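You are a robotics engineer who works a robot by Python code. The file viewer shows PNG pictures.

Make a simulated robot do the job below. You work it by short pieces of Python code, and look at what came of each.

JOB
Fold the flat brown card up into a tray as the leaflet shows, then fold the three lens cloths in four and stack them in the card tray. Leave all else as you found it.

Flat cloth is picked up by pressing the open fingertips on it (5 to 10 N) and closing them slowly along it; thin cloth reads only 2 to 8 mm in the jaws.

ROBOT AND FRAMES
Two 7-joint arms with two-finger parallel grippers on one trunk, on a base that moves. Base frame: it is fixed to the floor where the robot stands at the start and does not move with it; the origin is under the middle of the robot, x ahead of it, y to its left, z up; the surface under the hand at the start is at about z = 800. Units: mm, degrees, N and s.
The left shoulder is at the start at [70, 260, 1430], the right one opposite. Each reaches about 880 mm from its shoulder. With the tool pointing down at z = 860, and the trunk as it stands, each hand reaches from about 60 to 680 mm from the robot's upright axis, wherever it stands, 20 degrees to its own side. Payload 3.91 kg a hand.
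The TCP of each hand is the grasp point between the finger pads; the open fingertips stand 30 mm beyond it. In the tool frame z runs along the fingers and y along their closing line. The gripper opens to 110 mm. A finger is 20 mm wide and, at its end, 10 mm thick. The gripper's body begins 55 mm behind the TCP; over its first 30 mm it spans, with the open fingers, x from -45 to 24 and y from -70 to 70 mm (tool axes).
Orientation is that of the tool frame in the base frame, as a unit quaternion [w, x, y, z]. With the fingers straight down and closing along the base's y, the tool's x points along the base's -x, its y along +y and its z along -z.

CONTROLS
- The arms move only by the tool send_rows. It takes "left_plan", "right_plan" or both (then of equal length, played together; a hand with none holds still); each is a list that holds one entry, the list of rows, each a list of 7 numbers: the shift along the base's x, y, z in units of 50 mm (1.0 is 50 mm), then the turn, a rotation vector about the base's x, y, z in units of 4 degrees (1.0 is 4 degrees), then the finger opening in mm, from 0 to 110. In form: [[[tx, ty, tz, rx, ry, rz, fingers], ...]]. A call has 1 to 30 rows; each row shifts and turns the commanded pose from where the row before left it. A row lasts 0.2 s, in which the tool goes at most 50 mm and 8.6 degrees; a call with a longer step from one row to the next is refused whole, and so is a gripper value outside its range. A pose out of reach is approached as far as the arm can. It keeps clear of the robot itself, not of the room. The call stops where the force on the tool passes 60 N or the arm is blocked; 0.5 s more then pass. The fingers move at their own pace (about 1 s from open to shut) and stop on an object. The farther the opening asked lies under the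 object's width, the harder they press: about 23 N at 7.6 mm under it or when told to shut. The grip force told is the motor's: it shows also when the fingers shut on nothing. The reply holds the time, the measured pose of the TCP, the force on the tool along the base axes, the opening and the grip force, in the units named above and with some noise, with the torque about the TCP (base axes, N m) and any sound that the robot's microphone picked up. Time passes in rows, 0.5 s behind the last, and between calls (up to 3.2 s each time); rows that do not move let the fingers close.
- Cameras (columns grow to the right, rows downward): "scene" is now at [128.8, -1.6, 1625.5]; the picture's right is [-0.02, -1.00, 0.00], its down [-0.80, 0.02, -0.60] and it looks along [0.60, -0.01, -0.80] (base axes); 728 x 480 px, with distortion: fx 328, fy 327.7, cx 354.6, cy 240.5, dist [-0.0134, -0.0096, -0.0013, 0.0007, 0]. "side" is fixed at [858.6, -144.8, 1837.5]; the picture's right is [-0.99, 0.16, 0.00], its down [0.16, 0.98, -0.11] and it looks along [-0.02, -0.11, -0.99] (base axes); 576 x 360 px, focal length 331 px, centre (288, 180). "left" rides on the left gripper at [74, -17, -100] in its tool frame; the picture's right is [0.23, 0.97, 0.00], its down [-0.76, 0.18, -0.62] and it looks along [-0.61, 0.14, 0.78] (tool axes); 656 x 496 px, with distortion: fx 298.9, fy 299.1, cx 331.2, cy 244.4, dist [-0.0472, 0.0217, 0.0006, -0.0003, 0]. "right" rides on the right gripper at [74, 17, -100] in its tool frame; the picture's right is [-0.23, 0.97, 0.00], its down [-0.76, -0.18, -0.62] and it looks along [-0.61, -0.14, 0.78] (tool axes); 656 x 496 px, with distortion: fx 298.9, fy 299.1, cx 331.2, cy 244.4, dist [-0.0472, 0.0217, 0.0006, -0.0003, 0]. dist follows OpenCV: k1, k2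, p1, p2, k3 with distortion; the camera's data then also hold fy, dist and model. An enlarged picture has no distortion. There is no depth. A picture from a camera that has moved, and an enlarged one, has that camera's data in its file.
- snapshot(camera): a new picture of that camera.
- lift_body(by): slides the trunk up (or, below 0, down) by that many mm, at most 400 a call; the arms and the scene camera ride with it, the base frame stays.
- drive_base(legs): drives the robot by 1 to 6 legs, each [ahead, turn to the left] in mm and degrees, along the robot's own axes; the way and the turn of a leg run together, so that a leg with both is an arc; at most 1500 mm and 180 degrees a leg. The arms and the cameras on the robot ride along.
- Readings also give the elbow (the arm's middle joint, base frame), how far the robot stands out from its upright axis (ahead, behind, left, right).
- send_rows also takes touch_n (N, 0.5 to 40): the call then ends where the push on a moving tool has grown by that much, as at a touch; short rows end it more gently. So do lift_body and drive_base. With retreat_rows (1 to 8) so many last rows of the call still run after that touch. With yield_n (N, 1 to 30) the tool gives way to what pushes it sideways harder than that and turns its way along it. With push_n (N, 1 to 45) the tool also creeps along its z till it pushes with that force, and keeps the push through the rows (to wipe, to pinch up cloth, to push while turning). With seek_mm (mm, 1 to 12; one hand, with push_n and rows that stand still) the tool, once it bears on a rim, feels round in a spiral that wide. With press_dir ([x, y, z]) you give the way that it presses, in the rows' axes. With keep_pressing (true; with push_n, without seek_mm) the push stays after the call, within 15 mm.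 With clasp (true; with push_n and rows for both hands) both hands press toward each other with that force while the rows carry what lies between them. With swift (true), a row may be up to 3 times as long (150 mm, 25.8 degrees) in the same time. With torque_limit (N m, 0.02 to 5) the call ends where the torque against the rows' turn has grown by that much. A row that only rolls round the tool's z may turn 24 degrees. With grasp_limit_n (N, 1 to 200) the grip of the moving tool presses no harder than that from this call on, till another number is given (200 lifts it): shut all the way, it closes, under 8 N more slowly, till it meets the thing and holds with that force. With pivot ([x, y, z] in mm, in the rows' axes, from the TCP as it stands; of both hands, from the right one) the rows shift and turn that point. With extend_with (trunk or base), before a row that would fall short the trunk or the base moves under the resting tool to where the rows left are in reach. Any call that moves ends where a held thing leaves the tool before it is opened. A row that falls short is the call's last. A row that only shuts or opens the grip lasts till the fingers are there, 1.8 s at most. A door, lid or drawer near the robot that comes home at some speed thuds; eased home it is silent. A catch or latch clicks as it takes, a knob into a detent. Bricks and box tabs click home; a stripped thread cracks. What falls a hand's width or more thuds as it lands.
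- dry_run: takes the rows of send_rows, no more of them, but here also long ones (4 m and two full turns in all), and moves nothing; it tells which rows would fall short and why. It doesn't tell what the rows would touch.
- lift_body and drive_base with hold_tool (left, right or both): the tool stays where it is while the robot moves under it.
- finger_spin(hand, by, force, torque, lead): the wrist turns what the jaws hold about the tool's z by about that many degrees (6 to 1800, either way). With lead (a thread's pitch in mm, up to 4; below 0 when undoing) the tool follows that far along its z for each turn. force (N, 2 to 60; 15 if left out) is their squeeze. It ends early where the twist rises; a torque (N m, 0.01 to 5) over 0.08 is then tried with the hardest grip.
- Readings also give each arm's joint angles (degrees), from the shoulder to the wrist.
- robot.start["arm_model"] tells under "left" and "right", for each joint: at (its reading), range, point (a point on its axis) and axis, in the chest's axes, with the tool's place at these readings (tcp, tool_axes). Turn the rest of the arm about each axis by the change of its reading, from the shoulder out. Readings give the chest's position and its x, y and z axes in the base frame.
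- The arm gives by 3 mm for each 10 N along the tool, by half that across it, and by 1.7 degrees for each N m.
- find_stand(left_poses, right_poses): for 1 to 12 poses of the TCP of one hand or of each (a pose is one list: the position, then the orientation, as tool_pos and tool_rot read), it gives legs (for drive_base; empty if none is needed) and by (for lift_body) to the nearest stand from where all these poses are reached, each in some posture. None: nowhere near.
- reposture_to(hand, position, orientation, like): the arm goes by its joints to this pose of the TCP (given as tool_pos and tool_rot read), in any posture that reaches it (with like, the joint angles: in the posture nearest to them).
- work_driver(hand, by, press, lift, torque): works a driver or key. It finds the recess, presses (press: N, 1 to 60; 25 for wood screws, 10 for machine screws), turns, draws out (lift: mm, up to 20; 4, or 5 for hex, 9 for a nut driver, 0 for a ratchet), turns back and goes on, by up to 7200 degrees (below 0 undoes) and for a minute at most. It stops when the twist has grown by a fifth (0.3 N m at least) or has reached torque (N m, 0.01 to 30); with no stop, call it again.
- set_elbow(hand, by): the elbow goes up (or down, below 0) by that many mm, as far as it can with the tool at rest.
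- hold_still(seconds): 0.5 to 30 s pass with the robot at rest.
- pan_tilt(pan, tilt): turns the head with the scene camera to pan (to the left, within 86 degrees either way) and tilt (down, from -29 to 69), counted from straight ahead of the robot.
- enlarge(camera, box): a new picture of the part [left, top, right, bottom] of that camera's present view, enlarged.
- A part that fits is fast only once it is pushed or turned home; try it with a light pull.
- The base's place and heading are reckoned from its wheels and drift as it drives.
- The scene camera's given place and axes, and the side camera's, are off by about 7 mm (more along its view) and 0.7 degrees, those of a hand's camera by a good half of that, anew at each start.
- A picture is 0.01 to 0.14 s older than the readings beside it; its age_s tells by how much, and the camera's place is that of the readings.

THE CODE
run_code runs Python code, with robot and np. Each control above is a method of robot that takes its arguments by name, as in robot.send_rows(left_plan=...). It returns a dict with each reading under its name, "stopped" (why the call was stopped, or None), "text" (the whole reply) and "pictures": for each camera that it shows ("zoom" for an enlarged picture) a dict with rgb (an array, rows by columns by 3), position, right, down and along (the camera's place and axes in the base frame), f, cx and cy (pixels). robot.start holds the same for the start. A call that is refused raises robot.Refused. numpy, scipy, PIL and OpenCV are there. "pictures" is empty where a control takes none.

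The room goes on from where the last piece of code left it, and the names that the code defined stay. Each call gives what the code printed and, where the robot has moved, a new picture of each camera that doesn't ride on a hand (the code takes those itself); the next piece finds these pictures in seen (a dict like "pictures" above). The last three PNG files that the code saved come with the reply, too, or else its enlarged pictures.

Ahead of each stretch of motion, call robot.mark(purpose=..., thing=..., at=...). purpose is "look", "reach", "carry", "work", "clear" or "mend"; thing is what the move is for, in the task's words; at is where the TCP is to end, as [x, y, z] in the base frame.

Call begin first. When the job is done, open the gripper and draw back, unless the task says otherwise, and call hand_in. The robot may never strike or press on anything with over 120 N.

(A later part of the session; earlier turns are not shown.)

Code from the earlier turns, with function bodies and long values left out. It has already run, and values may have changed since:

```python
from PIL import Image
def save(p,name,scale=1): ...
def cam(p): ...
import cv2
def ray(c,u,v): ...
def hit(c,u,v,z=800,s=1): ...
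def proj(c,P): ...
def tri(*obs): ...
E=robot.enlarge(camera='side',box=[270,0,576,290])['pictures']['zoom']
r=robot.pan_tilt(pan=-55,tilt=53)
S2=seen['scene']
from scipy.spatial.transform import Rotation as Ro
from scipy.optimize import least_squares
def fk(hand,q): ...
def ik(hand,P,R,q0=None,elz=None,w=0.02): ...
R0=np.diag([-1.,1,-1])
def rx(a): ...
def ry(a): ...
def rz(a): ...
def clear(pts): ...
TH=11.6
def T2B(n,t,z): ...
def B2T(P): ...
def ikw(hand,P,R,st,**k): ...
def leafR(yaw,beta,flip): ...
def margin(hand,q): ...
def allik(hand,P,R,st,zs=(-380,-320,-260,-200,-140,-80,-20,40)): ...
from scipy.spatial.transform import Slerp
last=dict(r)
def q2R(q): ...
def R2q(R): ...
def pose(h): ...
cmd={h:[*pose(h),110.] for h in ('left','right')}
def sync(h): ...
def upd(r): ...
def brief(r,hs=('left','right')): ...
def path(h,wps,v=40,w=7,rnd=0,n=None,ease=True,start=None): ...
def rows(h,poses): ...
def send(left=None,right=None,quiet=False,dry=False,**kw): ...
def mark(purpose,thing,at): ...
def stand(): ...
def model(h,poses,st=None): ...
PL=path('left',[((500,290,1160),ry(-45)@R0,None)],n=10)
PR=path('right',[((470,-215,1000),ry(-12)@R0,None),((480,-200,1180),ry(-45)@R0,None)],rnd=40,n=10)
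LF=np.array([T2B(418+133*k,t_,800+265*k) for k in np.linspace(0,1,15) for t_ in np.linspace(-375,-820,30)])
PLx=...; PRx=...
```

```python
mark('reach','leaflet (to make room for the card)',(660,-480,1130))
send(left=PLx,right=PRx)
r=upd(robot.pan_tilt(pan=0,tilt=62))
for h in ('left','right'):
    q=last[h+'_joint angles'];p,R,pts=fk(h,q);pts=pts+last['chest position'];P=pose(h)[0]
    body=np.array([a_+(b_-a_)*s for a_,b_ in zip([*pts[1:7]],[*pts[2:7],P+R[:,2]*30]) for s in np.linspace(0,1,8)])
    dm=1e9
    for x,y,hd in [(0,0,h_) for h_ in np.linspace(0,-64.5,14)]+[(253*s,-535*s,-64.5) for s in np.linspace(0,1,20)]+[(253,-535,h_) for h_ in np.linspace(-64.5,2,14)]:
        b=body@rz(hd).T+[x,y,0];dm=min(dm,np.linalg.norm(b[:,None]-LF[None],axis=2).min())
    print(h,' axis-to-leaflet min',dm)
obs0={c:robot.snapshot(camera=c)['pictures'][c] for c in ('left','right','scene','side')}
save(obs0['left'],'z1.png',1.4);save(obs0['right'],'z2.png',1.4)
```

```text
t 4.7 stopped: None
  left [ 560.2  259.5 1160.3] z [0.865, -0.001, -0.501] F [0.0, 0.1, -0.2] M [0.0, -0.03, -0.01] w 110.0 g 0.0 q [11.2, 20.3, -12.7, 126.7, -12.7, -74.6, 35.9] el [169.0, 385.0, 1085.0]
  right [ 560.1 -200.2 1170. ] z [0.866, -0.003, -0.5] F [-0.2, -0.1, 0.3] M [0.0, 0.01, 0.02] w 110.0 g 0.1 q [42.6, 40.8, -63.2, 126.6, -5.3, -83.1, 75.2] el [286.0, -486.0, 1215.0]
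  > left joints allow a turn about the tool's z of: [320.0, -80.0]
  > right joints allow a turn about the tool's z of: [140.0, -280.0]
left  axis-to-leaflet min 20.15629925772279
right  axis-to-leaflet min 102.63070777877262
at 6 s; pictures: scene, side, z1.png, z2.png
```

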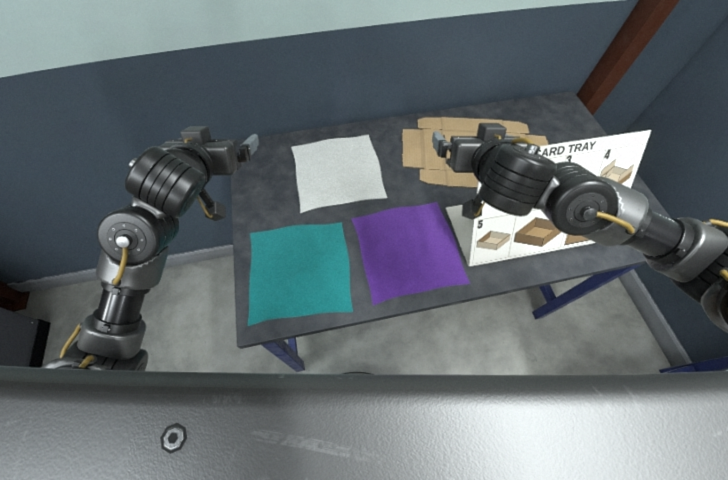

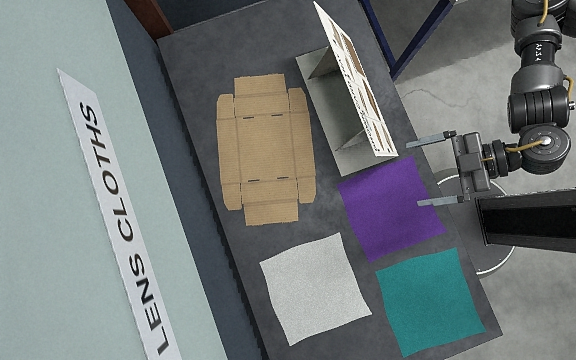

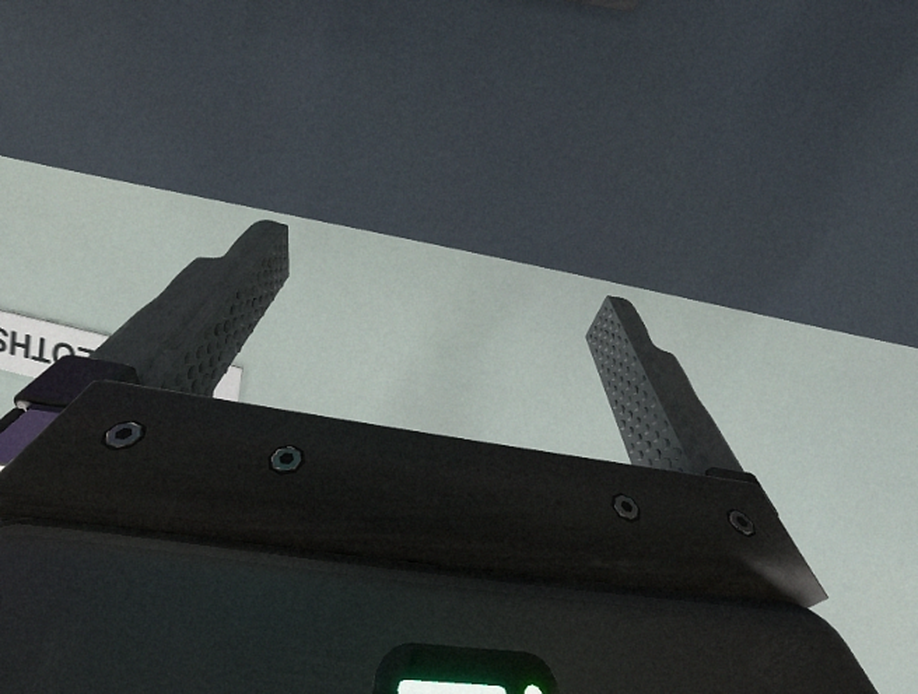

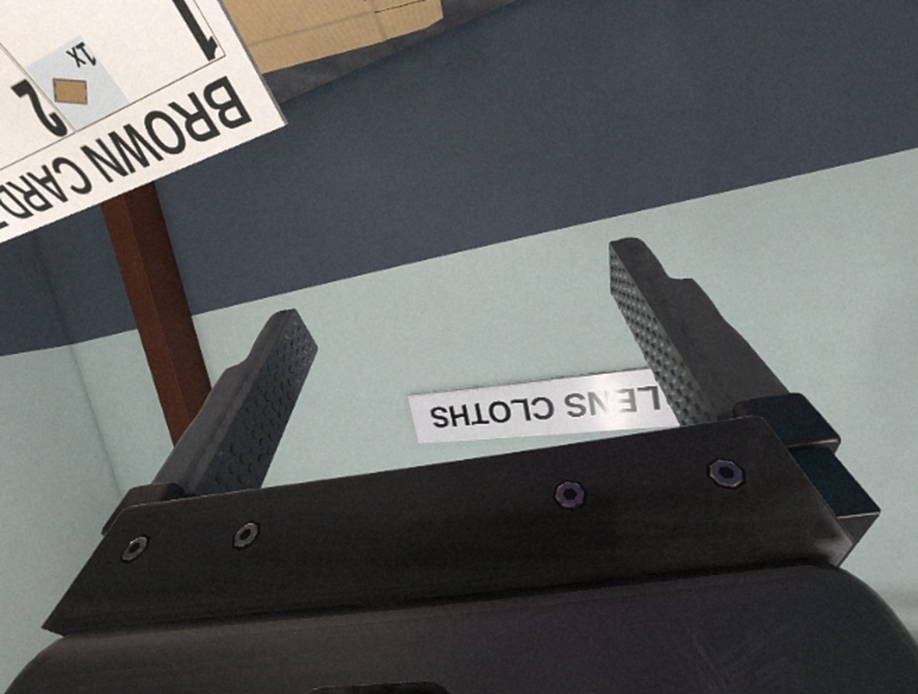

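```python
def simlegs(legs,s0=None):
    x,y,h=s0 or last['robot x, y, heading'];o=[]
    for d,a in legs:
        for k in range(30):
            h+=a/60;x+=d/30*np.cos(np.radians(h));y+=d/30*np.sin(np.radians(h));h+=a/60;o.append((x,y,h))
    return o
def armpts(h):
    p,R,pts=fk(h,last[h+'_joint angles']);pts=pts+[0,0,last['chest position'][2]];p=p+[0,0,last['chest position'][2]]
    return np.array([a_+(b_-a_)*s for a_,b_ in zip([*pts[1:7]],[*pts[2:7],p+R[:,2]*30]) for s in np.linspace(0,1,8)])
legs=[[0,-79.5],[366,0],[250,81]]
tr=simlegs(legs);print(np.array(tr[-1]),B2T(np.array([*tr[-1][:2],0])))
dm={h:min(np.linalg.norm((armpts(h)@rz(hd).T+[x,y,0])[:,None]-LF[None],axis=2).min() for x,y,hd in tr) for h in ('left','right')}
print(dm,'leg',min(np.hypot(x-127,y+837) for x,y,_ in tr))
if min(dm.values())>80:
    r=upd(robot.drive_base(legs=legs));brief(r);print(r['robot x, y, heading']);sync('left');sync('right')
```

```text
[ 243.5 -506.9    1.5] [ 136.6 -545.5    0. ]
{'left': np.float64(81.78426109346563), 'right': np.float64(103.21395019449454)} leg 342.2145363505344
t 19.0 stopped: stopped in leg 3: the robot was blocked (the scanner: something stands in the base's way); the commanded pose is now the measured one
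  left [ 813.7 -384.6 1160.3] z [0.841, -0.21, -0.498] F [0.0, -0.3, -0.2] M [0.02, -0.03, 0.03] w 110.0 g 0.0 q [11.5, 21.9, -15.2, 126.8, -8.4, -74.6, 34.5] el [469.0, -159.0, 1088.0]
  right [ 700.9 -829.9 1170.2] z [0.839, -0.216, -0.499] F [0.0, -0.3, 0.3] M [0.02, 0.04, 0.02] w 110.0 g 0.0 q [41.8, 40.4, -62.2, 126.7, -5.1, -83.3, 74.0] el [364.0, -1038.0, 1211.0]
  > stops so far: 1
  > stopped in leg 3: the robot was blocked (the scanner: something stands in the base's way); the commanded pose is now the measured one
[205.7, -495.6, -14.2]
at 19 s; pictures: scene, side
```

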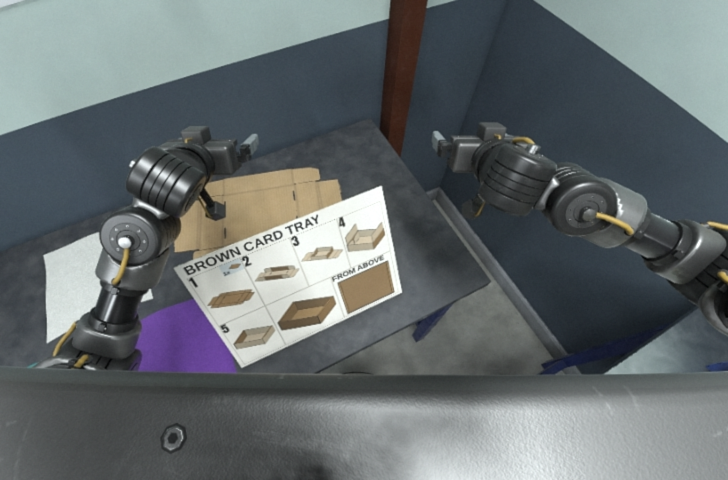

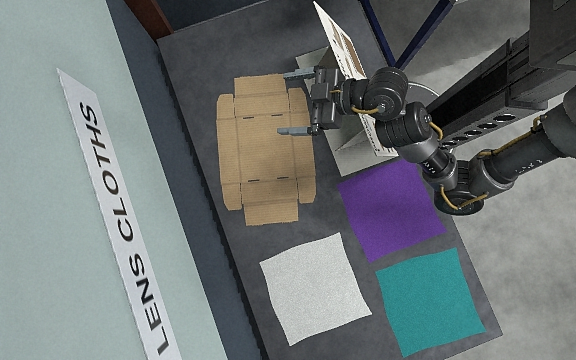

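```python
print(r['text'])
E2=robot.enlarge(camera='side',box=[300,0,500,150])['pictures']['zoom']; save(E2,'z1.png',2)
F2=robot.enlarge(camera='scene',box=[300,220,728,390])['pictures']['zoom']; save(F2,'z2.png',1.6)
obs1={c:robot.snapshot(camera=c)['pictures'][c] for c in ('left','right','scene','side')}
G2=robot.enlarge(camera='scene',box=[150,160,430,380])['pictures']['zoom']; save(G2,'z3.png',1.6)
S3=obs1['scene']
print('table corners',B2T(hit(S3,371,119)),B2T(hit(S3,490,281)),B2T(hit(S3,314,373)))
```

```text
t: 19.0
left_tool_pos: [813.7, -384.6, 1160.3]
left_tool_rot: [0.497, 0.106, 0.859, -0.061]
left_wrist_force: [0.0, -0.3, -0.2]
left_ft_torque: [0.02, -0.03, 0.03]
left_gripper_width: 110.0
left_grip_force: 0.0
left_joint angles: [11.5, 21.9, -15.2, 126.8, -8.4, -74.6, 34.5]
left_elbow: [469.0, -159.0, 1088.0]
right_tool_pos: [700.9, -829.9, 1170.2]
right_tool_rot: [0.496, 0.107, 0.859, -0.064]
right_wrist_force: [0.0, -0.3, 0.3]
right_ft_torque: [0.02, 0.04, 0.02]
right_gripper_width: 110.0
right_grip_force: 0.0
right_joint angles: [41.8, 40.4, -62.2, 126.7, -5.1, -83.3, 74.0]
right_elbow: [364.0, -1038.0, 1211.0]
trunk travel left (down, up): [-940.0, 0.0]
robot x, y, heading: [205.7, -495.6, -14.2]
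stands out: [590.0, 280.0, 460.0, 560.0]
chest position: [207.6, -498.8, 1429.5]
chest axes: [[0.9693, -0.2458, -0.0001], [0.2458, 0.9693, 0.0], [0.0001, -0.0001, 1.0]]
head pan, tilt: [0.0, 61.9]
stops so far: 1
stopped in leg 3: the robot was blocked (the scanner: something stands in the base's way); the commanded pose is now the measured one
table corners [ 1010.3 -1033.8   800. ] [  334.5 -1040.4   800. ] [ 327.1 -534.2  800. ]
at 19 s; pictures: z1.png, z2.png, z3.png
```

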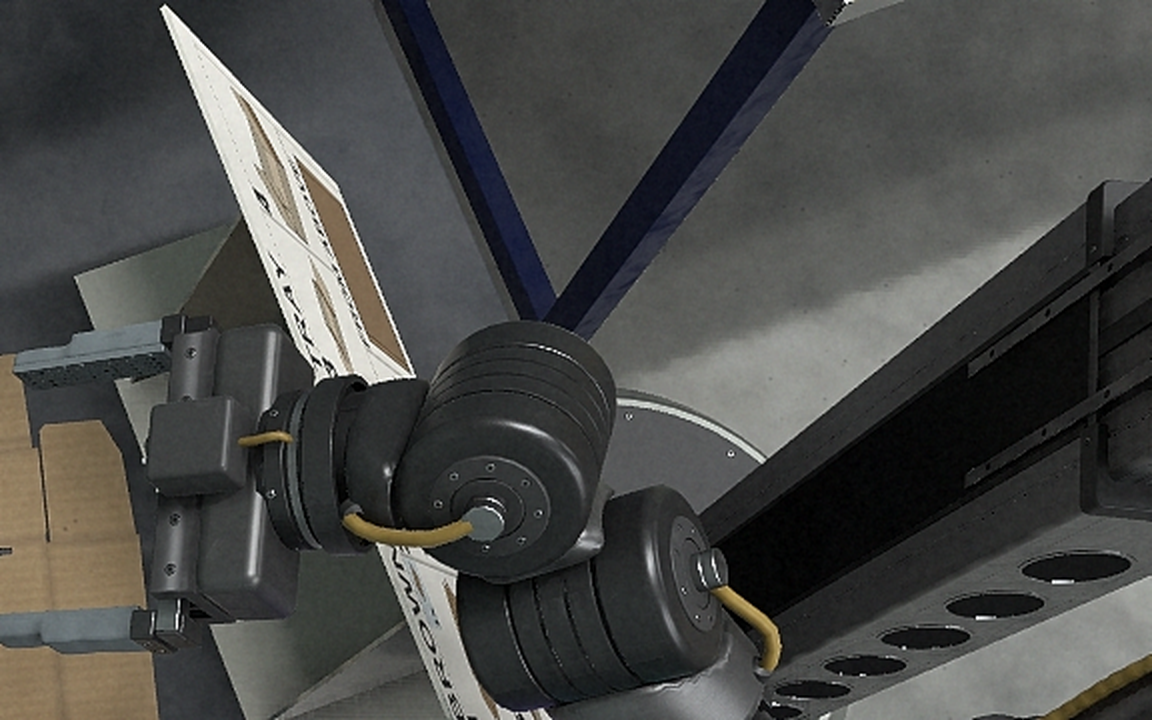

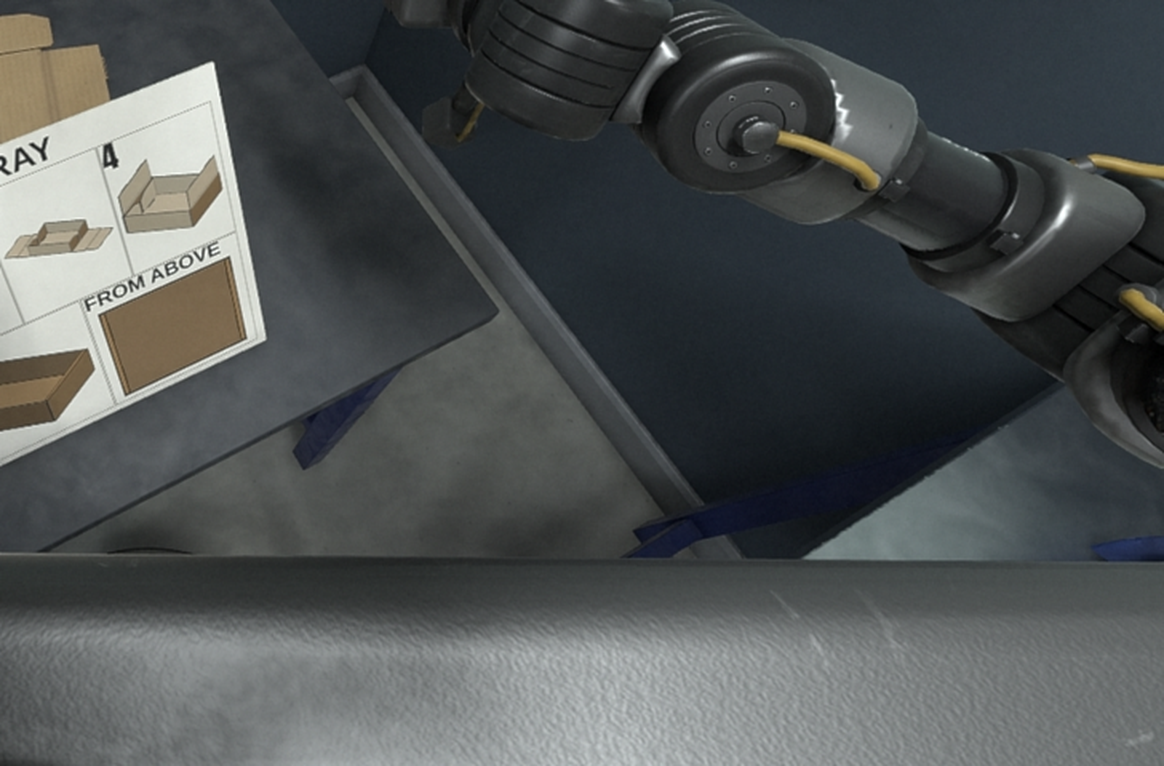

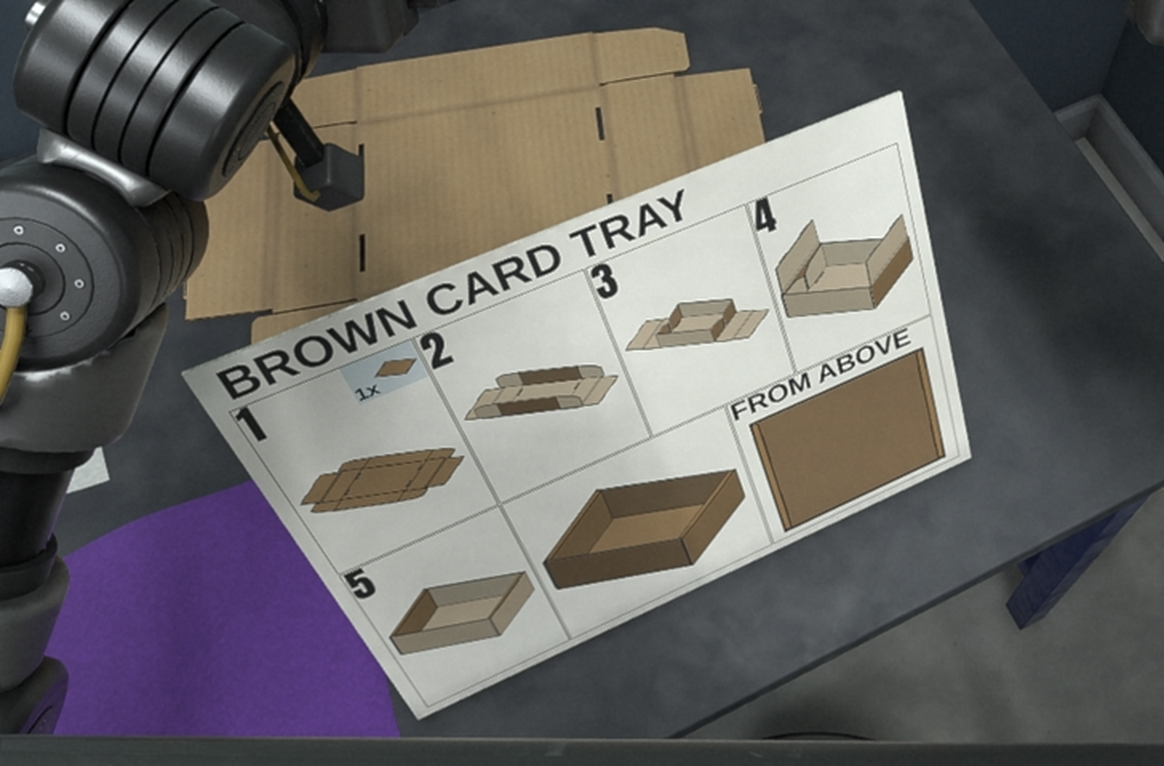

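```python
r=upd(robot.drive_base(legs=[[0,11.5],[42,0]]));brief(r);print(r['robot x, y, heading']);sync('left');sync('right')
obs2={c:robot.snapshot(camera=c)['pictures'][c] for c in ('left','right','scene','side')}
G3=robot.enlarge(camera='scene',box=[180,150,480,380])['pictures']['zoom']; save(G3,'z1.png',1.6)
save(obs2['right'],'z2.png',1.4);save(obs2['left'],'z3.png',1.4)
```

```text
t 21.3 stopped: stopped in leg 1: the robot was blocked (the scanner: something stands in the base's way); the commanded pose is now the measured one
  left [ 812.2 -377.1 1160.3] z [0.843, -0.2, -0.499] F [0.1, -0.1, 0.0] M [0.0, -0.01, 0.01] w 110.0 g 0.0 q [11.5, 21.8, -15.2, 126.8, -8.4, -74.6, 34.5] el [465.0, -156.0, 1088.0]
  right [ 705.  -823.7 1170.2] z [0.841, -0.206, -0.5] F [-0.1, -0.2, 0.3] M [0.02, 0.02, 0.02] w 110.0 g 0.0 q [41.8, 40.4, -62.2, 126.7, -5.1, -83.3, 74.0] el [371.0, -1035.9, 1211.0]
  > stops so far: 2
  > stopped in leg 1: the robot was blocked (the scanner: something stands in the base's way); the commanded pose is now the measured one
[207.2, -500.5, -13.4]
at 21 s; pictures: scene, side, z1.png, z2.png, z3.png
```

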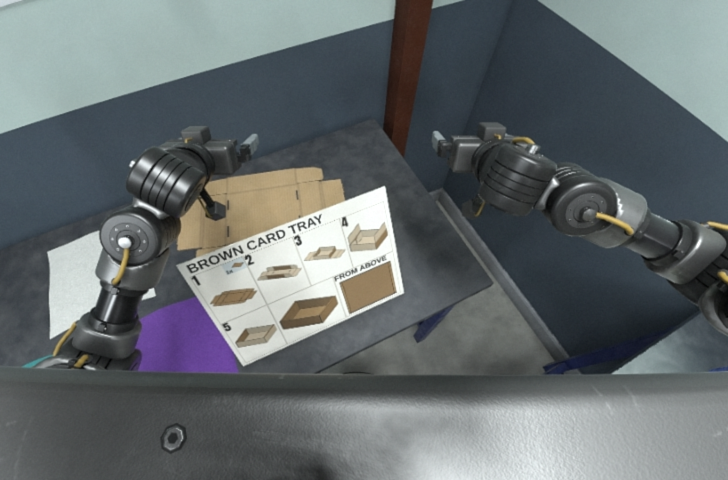

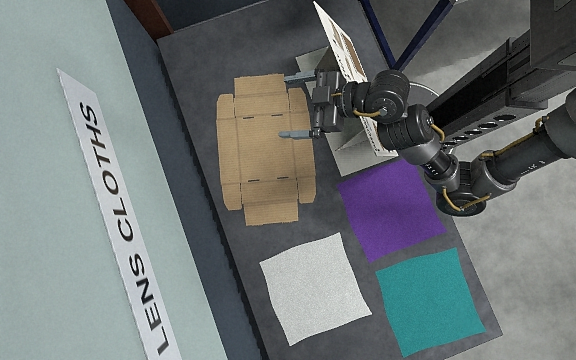

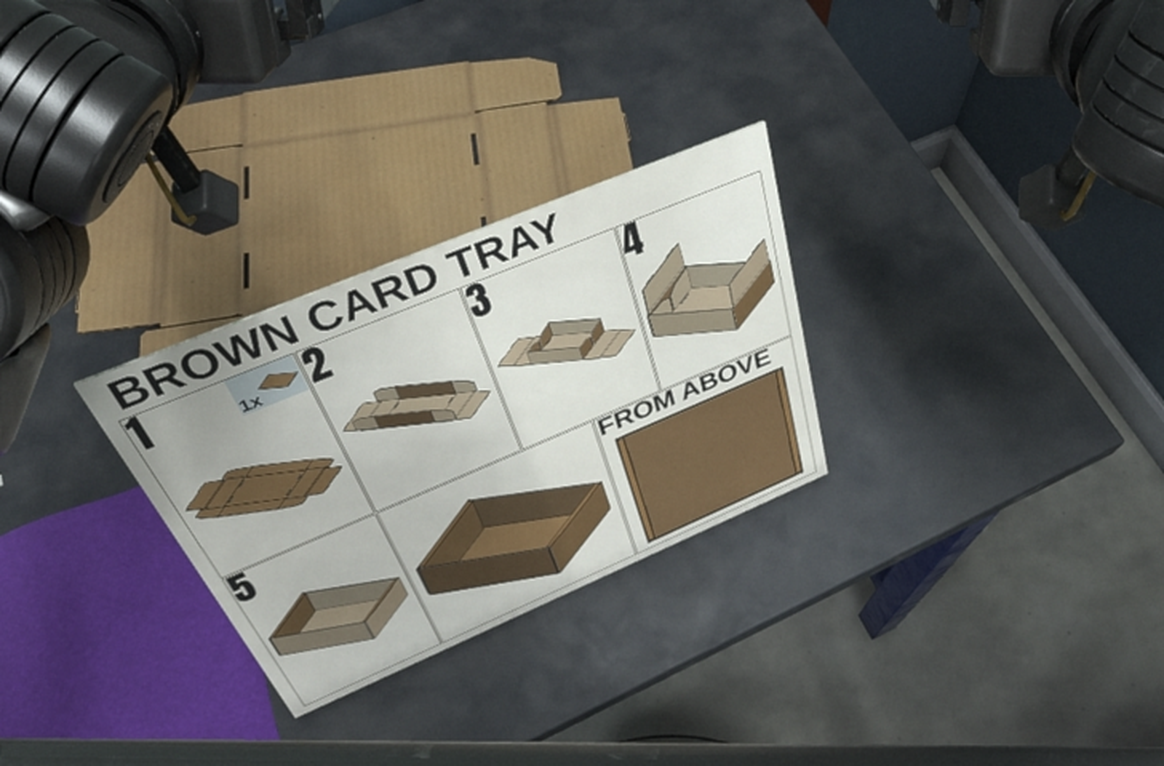

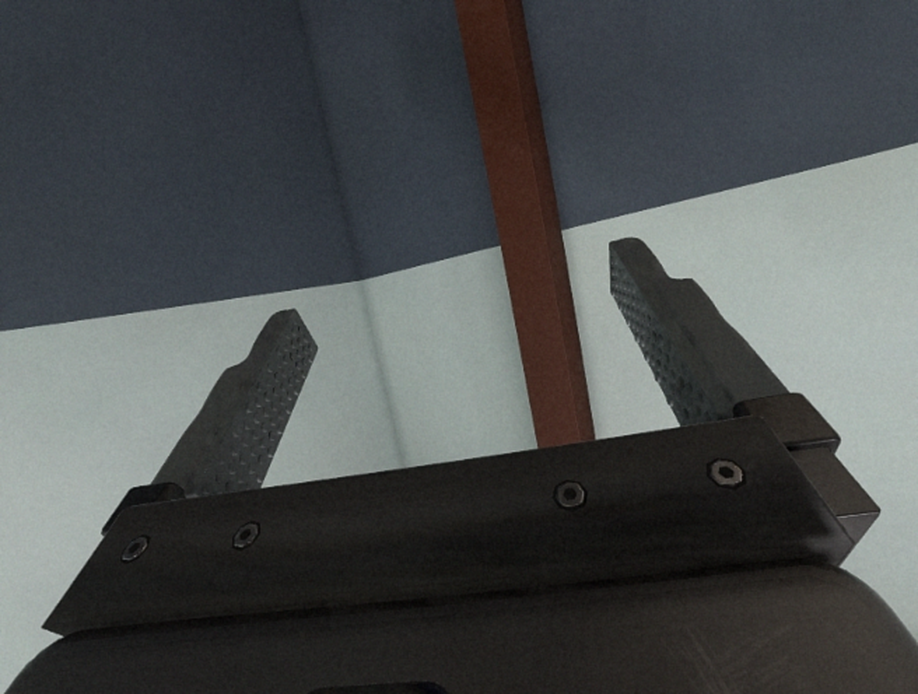

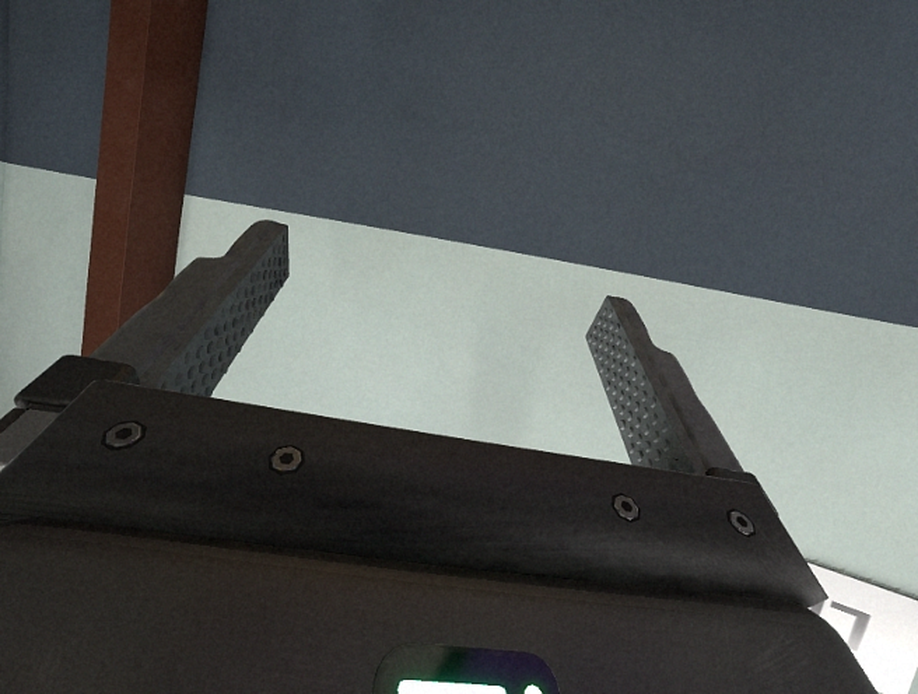

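```python
def fit_leaf(c,px,s):
    def pts(x):
        cx,cy,yaw,W,Hh,al=x;R=rz(yaw);up=np.array([np.sin(np.radians(al)),0,np.cos(np.radians(al))])
        return np.array([np.array([cx,cy,802])+R@(up*Hh*a+np.array([0,W/2*b,0])) for a,b in [(1,1),(1,-1),(0,-1),(0,1)]])
    s_=least_squares(lambda x:(proj(c,pts(x))-np.array(px)/s).ravel(),[530,-500,11,430,300,25]);return s_.x,pts(s_.x),s_.fun
lx,lp,res=fit_leaf(G3,[(74,381),(765,121),(828,473),(295,717)],1.6)
print(lx,res);print(np.array([B2T(p) for p in lp]))
print('table edge',B2T(hit(G3,1123,443,800,1.6)),B2T(hit(G3,530,738,800,1.6)),B2T(hit(G3,806,0,800,1.6)))
print('card',B2T(hit(G3,618,98,802,1.6)),B2T(hit(G3,77,331,802,1.6)),B2T(hit(G3,242,94,802,1.6)),B2T(hit(G3,470,61,802,1.6)))
print('purple',B2T(hit(G3,278,738,800,1.6)))
# fingertips as a check of the scene camera
Z=robot.enlarge(camera='scene',box=[225,110,465,170])['pictures']['zoom']
im=cv2.resize(Z['rgb'],None,fx=2,fy=2,interpolation=cv2.INTER_CUBIC)
for h in ('left','right'):
    P,R=pose(h)
    for sy in (-1,1):
        for x in (-10,10):
            for y in (55,65):
                u,v=proj(Z,P+R@[x,sy*y,30])[0]*2;cv2.circle(im,(int(u),int(v)),2,(255,0,0),-1)
Image.fromarray(im[250:700]).save('z1.png')
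```

```text
[ 522.5 -505.8   11.2  428.4  306.3   30.6] [ 0.   0.3 -0.2 -0.2  0.2  0.3 -0.1 -0.3]
[[ 567.4 -387.5 1065.7]
 [ 564.2 -815.9 1065.7]
 [ 408.5 -814.7  802. ]
 [ 411.7 -386.3  802. ]]
table edge [  331.4 -1040.1   800. ] [ 328.3 -531.2  800. ] [  851.3 -1036.8   800. ]
card [ 816.9 -815.8  802. ] [ 784.9 -305.7  802. ] [ 972.5 -495.5  802. ] [ 918.6 -704.9  802. ]
purple [ 403.3 -371.2  800. ]
at 21 s; pictures: z1.png
```

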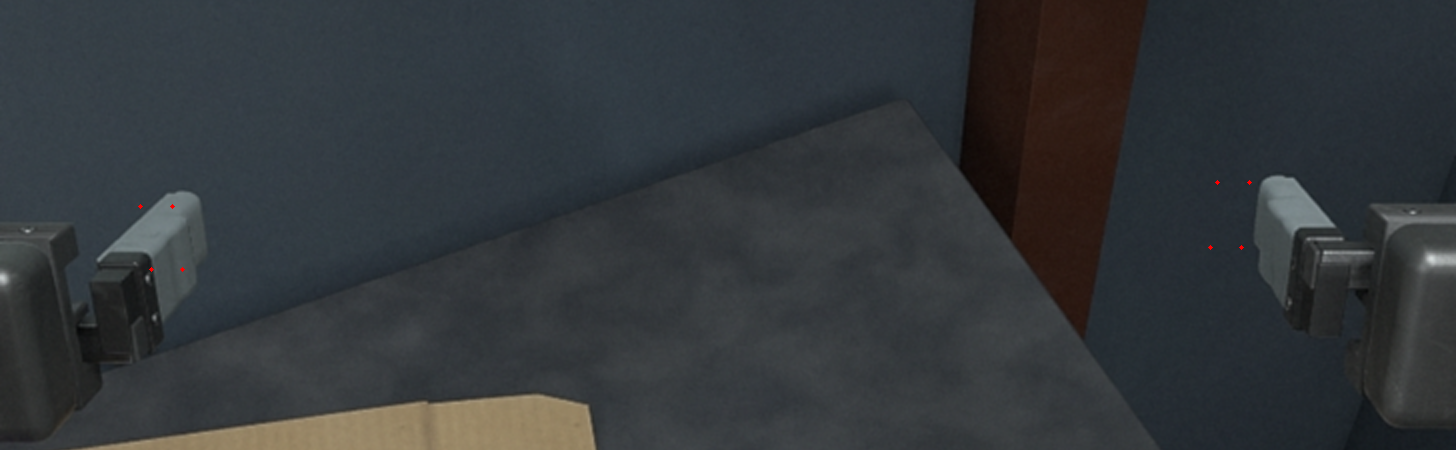

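```python
def leafR(yaw,beta,flip=-1,al=30):
    al=np.radians(al)
    zt=np.array([-np.sin(al),0,-np.cos(al)]);yt=np.array([np.cos(al),0,-np.sin(al)])*flip
    R=np.stack([np.cross(yt,zt),yt,zt],1)
    R=Ro.from_rotvec(np.array([np.cos(al),0,-np.sin(al)])*np.radians(beta)).as_matrix()@R
    return rz(TH-0.4+yaw)@R
RG=leafR(0,32);PG=T2B(557,-620,1054)
pre=PG-RG[:,2]*75
p1=path('right',[(pre+[0,-40,35],Slerp([0,1],Ro.from_matrix([cmd['right'][1],RG]))(0.85).as_matrix(),90),(pre,RG,70)],rnd=30,w=7.5)
print(len(p1))
for q,e,a,pts,P,R in model('right',p1)[::2]: print(B2T(P),q,round(e,1),B2T(pts[3]),B2T(pts[5]))
send(right=p1,dry=True)
```

```text
19
[ 526.5 -941.9 1169.5] [ 32.   35.1 -49.5 126.8  -2.9 -82.1  59.2] 0.0 [  142.3 -1056.7  1166.4] [ 376.6 -878.8 1267.7]
[ 533.4 -910.9 1166.2] [ 10.8 -14.8  -0.4 126.5  -1.8 -85.5 -17. ] 0.0 [ 186.5 -751.  1076.2] [ 382.8 -882.7 1278.7]
[ 540.8 -877.4 1162.7] [ 14.7 -22.5   1.2 124.1  15.1 -96.6 -46.2] 0.0 [ 224.2 -716.6 1099.1] [ 399.3 -886.4 1289.1]
[ 548.3 -843.8 1159.2] [  18.8  -22.5   -0.9  119.6   22.7 -107.4  -57.8] 0.0 [ 245.5 -725.4 1108.8] [ 425.3 -887.1 1297.4]
[ 555.8 -810.3 1155.7] [  22.   -22.5   -3.8  113.4   27.2 -114.5  -66. ] 4.3 [ 262.  -731.5 1117.7] [ 458.6 -878.  1298.7]
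[ 563.2 -776.7 1152.2] [  23.3  -22.5   -9.7  106.    32.9 -114.5  -73.9] 21.2 [ 269.2 -731.6 1122.6] [ 492.7 -849.7 1287.4]
[ 570.7 -743.2 1148.7] [  25.8  -22.5  -15.8   97.3   38.9 -114.5  -82.4] 37.2 [ 281.1 -733.9 1130.7] [ 527.2 -817.8 1276.4]
[ 578.1 -709.7 1144.9] [  28.6  -22.5  -21.9   88.4   44.1 -114.5  -91.5] 50.8 [ 293.9 -736.7 1140.3] [ 556.3 -784.8 1264.8]
[ 584.7 -678.6 1125.7] [  30.3  -22.5  -25.9   79.4   45.4 -114.5 -101.4] 61.3 [ 301.3 -738.1 1146.2] [ 578.3 -759.9 1240.5]
[ 588.5 -660.  1109.1] [  30.8  -22.5  -27.5   74.    43.9 -114.5 -107.2] 69.7 [ 303.7 -738.5 1148.2] [ 588.9 -747.8 1221.4]
right hand would fall short: row 9, 10, 11, 12, 13, 14, 15, 16, 17, 18, 19 (row 9: the arm would meet the robot's body; short by 16.0 mm and 7.0 degrees; another posture of the arm reaches the last pose; with extend_with the robot looks for a place from which the rows are in reach)
at 21 s; pictures: scene, side
```

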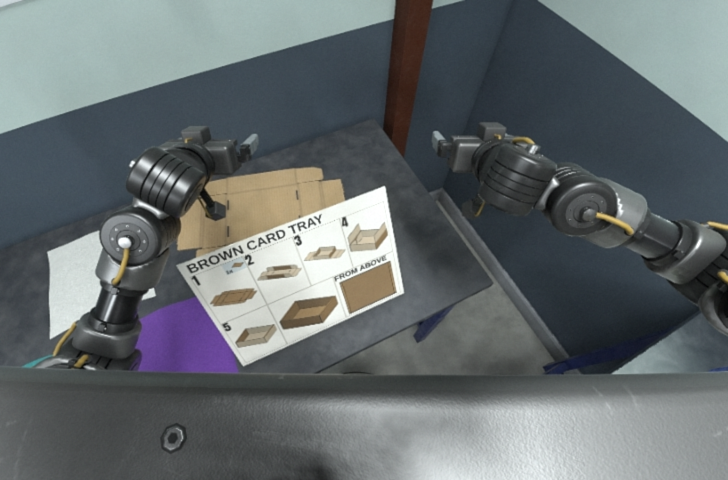

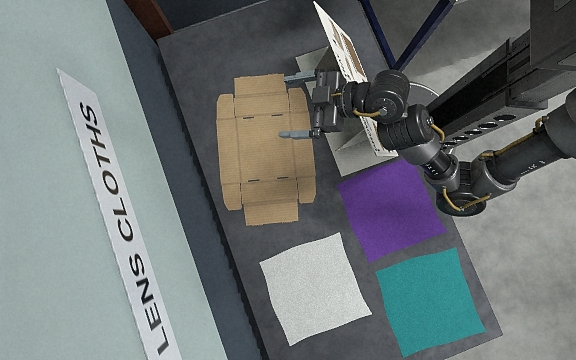

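```python
pre=PG-RG[:,2]*95
ql,e,a,pts=ikw('right',pre,RG,stand(),q0=[80,5,-107,80,-50,30,72],elz=-50,w=0.002);print(ql,e,a,B2T(pre))
def jpath(h,q1,n=12):
    x,y,hd,zc=stand();q0=np.array(last[h+'_joint angles']);o=[]
    for s in np.linspace(0,1,n):
        p,R,pts=fk(h,q0+(q1-q0)*s);o.append((rz(hd)@p+[x,y,zc],rz(hd)@R,pts@rz(hd).T+[x,y,zc]))
    return o
for P,R,pts in jpath('right',ql): print(B2T(P),'tip z',round((P+R[:,2]*30)[2]),'cam',B2T(P+R@[74,17,-100]),'el',B2T(pts[3]))
def park(n_,t_,yaw,z): # n_,t_: middle of the bottom edge; -> TCP pose
    b0=T2B(403,-588,0);Rz=rz(yaw);return T2B(n_,t_,z)+Rz@(PG-b0),Rz@RG
q=ql
for a_ in [(403,-588,0,0),(403,-588,0,25),(480,-700,-25,25),(600,-820,-55,25),(700,-882,-80,25),(700,-882,-80,0)]:
    P,R=park(*a_);q,e,a,pts=ikw('right',P,R,stand(),q0=q);print(B2T(P),q,round(e,1),round(margin('right',q)),B2T(pts[3]))
```

```text
[  88.   -22.5 -134.9   30.5  -63.2   78.5   46.1] 0.12111889548958273 0.03242199530417723 [ 596.9 -670.6 1123.8]
[ 524.6 -949.2 1170.2] tip z 1155 cam [ 419.9 -881.4 1156.2] el [  155.5 -1091.3  1211.2]
[ 574.8 -882.6 1138. ] tip z 1123 cam [ 454.6 -849.1 1124.4] el [  195.4 -1073.7  1210.2]
[ 605.7 -812.2 1103.2] tip z 1087 cam [ 480.6 -816.4 1093.5] el [  234.5 -1053.8  1214.5]
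[ 617.1 -747.1 1067.1] tip z 1049 cam [ 498.4 -787.9 1064.8] el [  272.  -1031.7  1223.8]
[ 612.4 -695.3 1032.3] tip z 1013 cam [ 509.9 -767.5 1040.2] el [  306.8 -1007.4  1237.6]
[ 597.9 -662.2 1002.7] tip z 981 cam [ 518.2 -757.3 1022. ] el [ 338.3 -981.1 1255.1]
[ 580.8 -648.5  983. ] tip z 960 cam [ 526.3 -757.6 1013.2] el [ 365.9 -952.8 1275.8]
[ 567.6 -650.7  977.5] tip z 954 cam [ 536.7 -765.9 1016.7] el [ 389.1 -922.9 1298.6]
[ 562.4 -661.7  989. ] tip z 965 cam [ 550.7 -778.1 1034.4] el [ 407.6 -891.5 1323. ]
[ 566.8 -673.3 1018.3] tip z 995 cam [ 567.9 -788.9 1067.1] el [ 421.2 -858.9 1347.9]
[ 579.3 -678.  1064. ] tip z 1041 cam [ 586.6 -793.1 1113.7] el [ 429.9 -825.4 1372.6]
[ 596.9 -670.7 1123.7] tip z 1102 cam [ 604.1 -786.5 1171.6] el [ 433.8 -791.3 1396.3]
[ 557. -620. 1054.] [  79.8  -19.8 -118.8   38.6  -65.7   55.8   48.2] 0.0 3 [ 427.6 -800.7 1353.5]
[ 557. -620. 1079.] [  82.2  -17.8 -114.1   43.1  -68.3   53.    49.2] 0.0 5 [ 430.1 -814.5 1369.3]
[ 606.  -794.1 1079. ] [  81.3    0.1 -108.4   38.   -68.9   51.5   51.4] 0.0 15 [ 405.5 -928.5 1362.7]
[ 662.1 -964.5 1079. ] [  79.7    6.1 -124.6   18.3  -40.1   69.3   82.2] 0.0 16 [ 384.4 -967.1 1345. ]
[  695.2 -1039.2  1079. ] [  77.     8.7 -120.    10.7  -28.9   61.1  104.9] 0.0 9 [ 373.6 -978.9 1329.5]
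[  695.2 -1039.2  1054. ] [  73.5    9.2 -129.    10.5   -7.5   62.6  123.6] 0.1 9 [ 363.2 -981.  1304.1]
at 21 s; pictures: none, as the robot has not moved
```

```python
for beta,tg in [(32,-660),(42,-620),(42,-660),(50,-640),(50,-680)]:
    RG=leafR(0,beta);PG=T2B(557,tg,1056)
    ql,e,a,pts=ikw('right',PG,RG,stand(),q0=[70,10,-100,60,-50,40,60],elz=-130,w=0.002);q=ql
    print('beta',beta,tg)
    for a_ in [(403,-588,0,0),(403,-588,0,25),(480,-700,-25,25),(600,-820,-55,25),(700,-882,-80,25),(700,-882,-80,0)]:
        P,R=park(*a_);q,e,a,pts=ikw('right',P,R,stand(),q0=q);print('  ',B2T(P),q,round(e,1),round(margin('right',q)),B2T(pts[3]))
```

```text
beta 32 -660
   [ 557. -660. 1056.] [  77.6  -22.5 -122.    24.1  -80.7   60.9   28.8] 0.0 1 [ 424.6 -782.6 1341.1]
   [ 557. -660. 1081.] [  80.2  -18.3 -111.1   31.6  -83.5   51.8   31.3] 0.0 1 [ 428.5 -809.5 1359.1]
   [ 589.1 -830.3 1081. ] [  79.5    0.6 -102.    28.5  -83.5   47.5   34.8] 0.0 1 [ 403.3 -929.9 1354.1]
   [ 629.4 -987.4 1081. ] [  80.1    9.7 -116.3   19.1  -58.6   64.5   63.4] 0.0 17 [ 375.3 -986.5 1351.3]
   [  655.8 -1046.2  1081. ] [  77.2    8.2 -102.3    2.5  -60.2   54.    71. ] 0.0 1 [ 379.  -974.5 1339.3]
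   [  655.8 -1046.2  1056. ] [  75.     9.5 -103.7    6.   -53.3   53.8   76.4] 0.0 4 [ 371.  -980.6 1324.5]
beta 42 -620
   [ 557. -620. 1056.] [  73.3  -19.1 -102.1   25.9  -81.2   48.3   30. ] 0.0 3 [ 420.2 -798.9 1323.5]
   [ 557. -620. 1081.] [ 74.2 -14.9 -92.3  34.3 -83.5  39.6  34.1] 0.0 1 [ 421.1 -827.2 1331.1]
   [ 606.  -794.1 1081. ] [ 73.5   3.4 -81.6  32.1 -82.   35.1  37.8] 0.0 2 [ 390.1 -944.2 1326.5]
   [ 662.1 -964.5 1081. ] [  76.9   10.8 -100.7   19.8  -55.9   55.7   63.6] 0.0 18 [ 370.5 -988.9 1338.6]
   [  695.2 -1039.2  1081. ] [ 75.2   8.1 -89.3   2.6 -52.   46.3  71.9] 0.0 1 [ 378.3 -972.5 1333.1]
   [  695.2 -1039.2  1056. ] [ 72.6   9.8 -93.    7.5 -43.9  47.   79.1] 0.0 6 [ 367.9 -980.4 1315.3]
beta 42 -660
   [ 557. -660. 1056.] [  74.3  -16.9 -106.8   24.5  -83.4   53.4   25. ] 0.0 1 [ 420.4 -814.8 1325.6]
   [ 557. -660. 1081.] [ 75.7 -11.1 -96.   36.1 -83.5  43.9  32. ] 0.0 1 [ 419.3 -853.2 1336. ]
   [ 589.1 -830.3 1081. ] [ 73.6   9.3 -83.2  38.2 -81.4  36.8  38.5] 0.0 3 [ 372.5 -979.2 1326.6]
   [ 629.4 -987.4 1081. ] [ 75.2  16.6 -87.2  23.4 -68.5  45.3  51.2] 0.0 16 [  348.3 -1020.4  1336.6]
   [  655.8 -1046.2  1081. ] [ 66.4  28.4 -65.1  43.7 -55.2  18.4  75.2] 0.0 29 [  282.5 -1074.1  1303.3]
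   [  655.8 -1046.2  1056. ] [ 65.7  26.3 -67.4  38.5 -53.2  21.3  72.8] 0.0 31 [  290.6 -1063.5  1295.5]
beta 50 -640
   [ 557. -640. 1056.] [ 70.2 -11.3 -92.1  32.1 -80.4  44.1  29.8] 0.0 4 [ 410.7 -847.4 1305. ]
   [ 557. -640. 1081.] [ 70.6  -7.9 -84.7  39.7 -82.2  37.9  34.3] 0.0 2 [ 408.1 -870.5 1309.2]
   [ 597.6 -812.2 1081. ] [ 68.3  11.7 -72.4  42.8 -78.5  32.5  41.1] 0.0 6 [ 355.6 -989.7 1298.9]
   [ 645.7 -976.  1081. ] [ 69.8  18.8 -69.6  27.2 -67.8  35.   49. ] 0.0 16 [  331.7 -1030.3  1312.9]
   [  675.5 -1042.7  1081. ] [ 60.1  26.9 -51.5  44.5 -52.7  11.9  69.5] 0.0 31 [  275.1 -1064.2  1272.5]
   [  675.5 -1042.7  1056. ] [ 59.8  25.  -53.7  39.  -50.8  15.1  66.7] 0.0 33 [  283.1 -1054.4  1267.7]
beta 50 -680
   [ 557. -680. 1056.] [ 72.1  -9.6 -98.9  29.7 -81.6  51.8  25.3] 0.0 2 [ 411.2 -859.7 1312.2]
   [ 557. -680. 1081.] [ 72.6  -5.5 -89.6  37.9 -83.5  43.7  29.8] 0.0 1 [ 407.3 -886.8 1318.2]
   [ 580.7 -848.5 1081. ] [ 68.9  15.8 -74.6  44.2 -79.6  35.6  38.9] 0.0 4 [  341.6 -1012.6  1303.2]
   [ 613.  -998.9 1081. ] [ 65.7  26.3 -62.2  38.1 -70.2  29.2  49.7] 0.0 14 [  290.9 -1064.6  1298.2]
   [  636.1 -1049.6  1081. ] [ 53.7  33.  -45.7  57.4 -54.2   7.8  72.2] 0.0 30 [  228.6 -1084.9  1252.3]
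   [  636.1 -1049.6  1056. ] [ 53.   31.6 -47.1  53.2 -52.4   9.9  69.2] 0.0 32 [  233.3 -1077.7  1245.5]
at 21 s; pictures: none, as the robot has not moved
```

```python
RG=leafR(0,40);PG=T2B(559,-650,1058);pre=PG-RG[:,2]*80
keys=[(pre,RG),(PG,RG)]+[park(*a_) for a_ in [(403,-588,0,25),(480,-700,-25,25),(600,-820,-55,25),(690,-882,-80,25),(690,-882,-80,0)]]
print(robot.find_stand(right_poses=[[*map(float,P),*R2q(R)] for P,R in keys]))
for elz in (-100,-70,-40):
    q,e,a,pts=ikw('right',pre,RG,stand(),q0=[70,10,-100,60,-50,40,60],elz=elz,w=0.002);print(elz)
    for P,R in keys:
        q,e,a,pts=ikw('right',P,R,stand(),q0=q);print('  ',B2T(P),q,round(e,1),round(margin('right',q)),B2T(pts[3]))
# self motion at the present pose
P,R=pose('right');q=np.array(last['right_joint angles'])
for elz in (-200,-160,-120,-80,-40):
    q,e,a,pts=ikw('right',P,R,stand(),q0=q,elz=elz,w=0.002);print('swivel',q,round(e,1),B2T(pts[3]))
```

```text
{'stopped': None, 'text': 'legs: [[150.0, 0.0]]\nby: 0.0', 'legs': [[150.0, 0.0]], 'by': 0.0, 'pictures': {}}
-100
   [ 589.3 -701.6 1111.1] [  81.7  -22.5 -141.5   18.2  -76.    89.8   27.4] 0.0 1 [ 428.1 -791.3 1356.2]
   [ 559. -650. 1058.] [  74.9  -21.8 -115.7   19.2  -83.5   60.9   24. ] 0.1 1 [ 421.3 -784.  1328.1]
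   [ 559. -650. 1083.] [ 76.8 -13.9 -99.   33.9 -83.5  45.6  32.1] 0.0 1 [ 423.2 -835.4 1342.7]
   [ 595.2 -822.1 1083. ] [ 75.2   5.5 -86.2  33.  -83.   38.5  36.4] 0.0 1 [ 386.4 -957.7 1335. ]
   [ 638.7 -983.3 1083. ] [ 77.4  13.5 -98.4  21.  -63.2  53.5  56.9] 0.0 19 [  362.  -1004.3  1343.5]
   [  656.  -1046.4  1083. ] [ 69.9  28.3 -74.4  43.5 -52.2  23.4  79.9] 0.0 32 [  289.  -1075.2  1318.5]
   [  656.  -1046.4  1058. ] [ 68.8  26.2 -76.5  38.5 -50.1  26.2  78. ] 0.0 34 [  296.9 -1064.2  1308.7]
-70
   [ 589.3 -701.6 1111.1] [  82.1  -21.7 -139.1   19.6  -75.6   87.6   28.2] 0.0 1 [ 428.8 -795.7 1359.5]
   [ 559. -650. 1058.] [  74.9  -21.7 -115.5   19.2  -83.5   60.8   24. ] 0.1 1 [ 421.3 -784.3 1328.2]
   [ 559. -650. 1083.] [ 76.8 -13.9 -99.   33.9 -83.5  45.6  32.1] 0.0 1 [ 423.2 -835.4 1342.7]
   [ 595.2 -822.1 1083. ] [ 75.2   5.5 -86.2  33.  -83.   38.5  36.4] 0.0 1 [ 386.4 -957.7 1335. ]
   [ 638.7 -983.3 1083. ] [ 77.4  13.5 -98.4  21.  -63.2  53.5  56.9] 0.0 19 [  362.  -1004.3  1343.5]
   [  656.  -1046.4  1083. ] [ 69.9  28.3 -74.4  43.5 -52.2  23.4  79.9] 0.0 32 [  289.  -1075.2  1318.5]
   [  656.  -1046.4  1058. ] [ 68.8  26.2 -76.5  38.5 -50.1  26.2  78. ] 0.0 34 [  296.9 -1064.2  1308.7]
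-40
   [ 589.3 -701.6 1111.1] [  86.4  -11.3 -123.6   40.2  -59.6   70.3   48.1] 0.0 12 [ 427.8 -861.  1389.5]
   [ 559. -650. 1058.] [  79.3  -10.2 -114.3   47.3  -58.7   55.    52.1] 0.0 13 [ 420.8 -862.9 1349.3]
   [ 559. -650. 1083.] [  81.5   -8.3 -110.9   51.6  -60.5   53.2   53.6] 0.0 15 [ 421.3 -875.6 1364.1]
   [ 595.2 -822.1 1083. ] [  79.8   11.5 -103.2   51.1  -59.9   48.9   58.1] 0.0 24 [ 371.1 -995.1 1356.1]
   [ 638.7 -983.3 1083. ] [ 77.9  18.7 -99.7  33.2 -54.1  50.7  67.4] 0.0 30 [  342.  -1032.6  1347.5]
   [  656.  -1046.4  1083. ] [ 71.8  29.6 -82.   46.5 -46.1  26.6  86.1] 0.0 38 [  285.5 -1081.1  1326.2]
   [  656.  -1046.4  1058. ] [ 70.2  27.5 -83.6  42.  -44.1  28.9  84.4] 0.0 40 [  292.6 -1070.6  1314.5]
swivel [ 46.6  41.8 -71.4 126.7   7.  -83.4  69.2] 0.0 [  163.2 -1101.4  1229.5]
swivel [ 58.4  41.8 -93.3 126.4  37.  -83.8  55.5] 0.0 [  191.5 -1113.5  1269.5]
swivel [  70.1   37.3 -114.5  125.8   66.4  -84.7   43. ] 0.0 [  235.4 -1109.3  1309.5]
swivel [  78.3   32.  -129.2  125.3   83.5  -85.9   39. ] 0.4 [  272.2 -1096.7  1342.9]
swivel [  82.1   30.2 -135.2  125.5   83.5  -86.4   44.4] 1.5 [  283.8 -1092.9  1361.7]
at 21 s; pictures: scene, side
```

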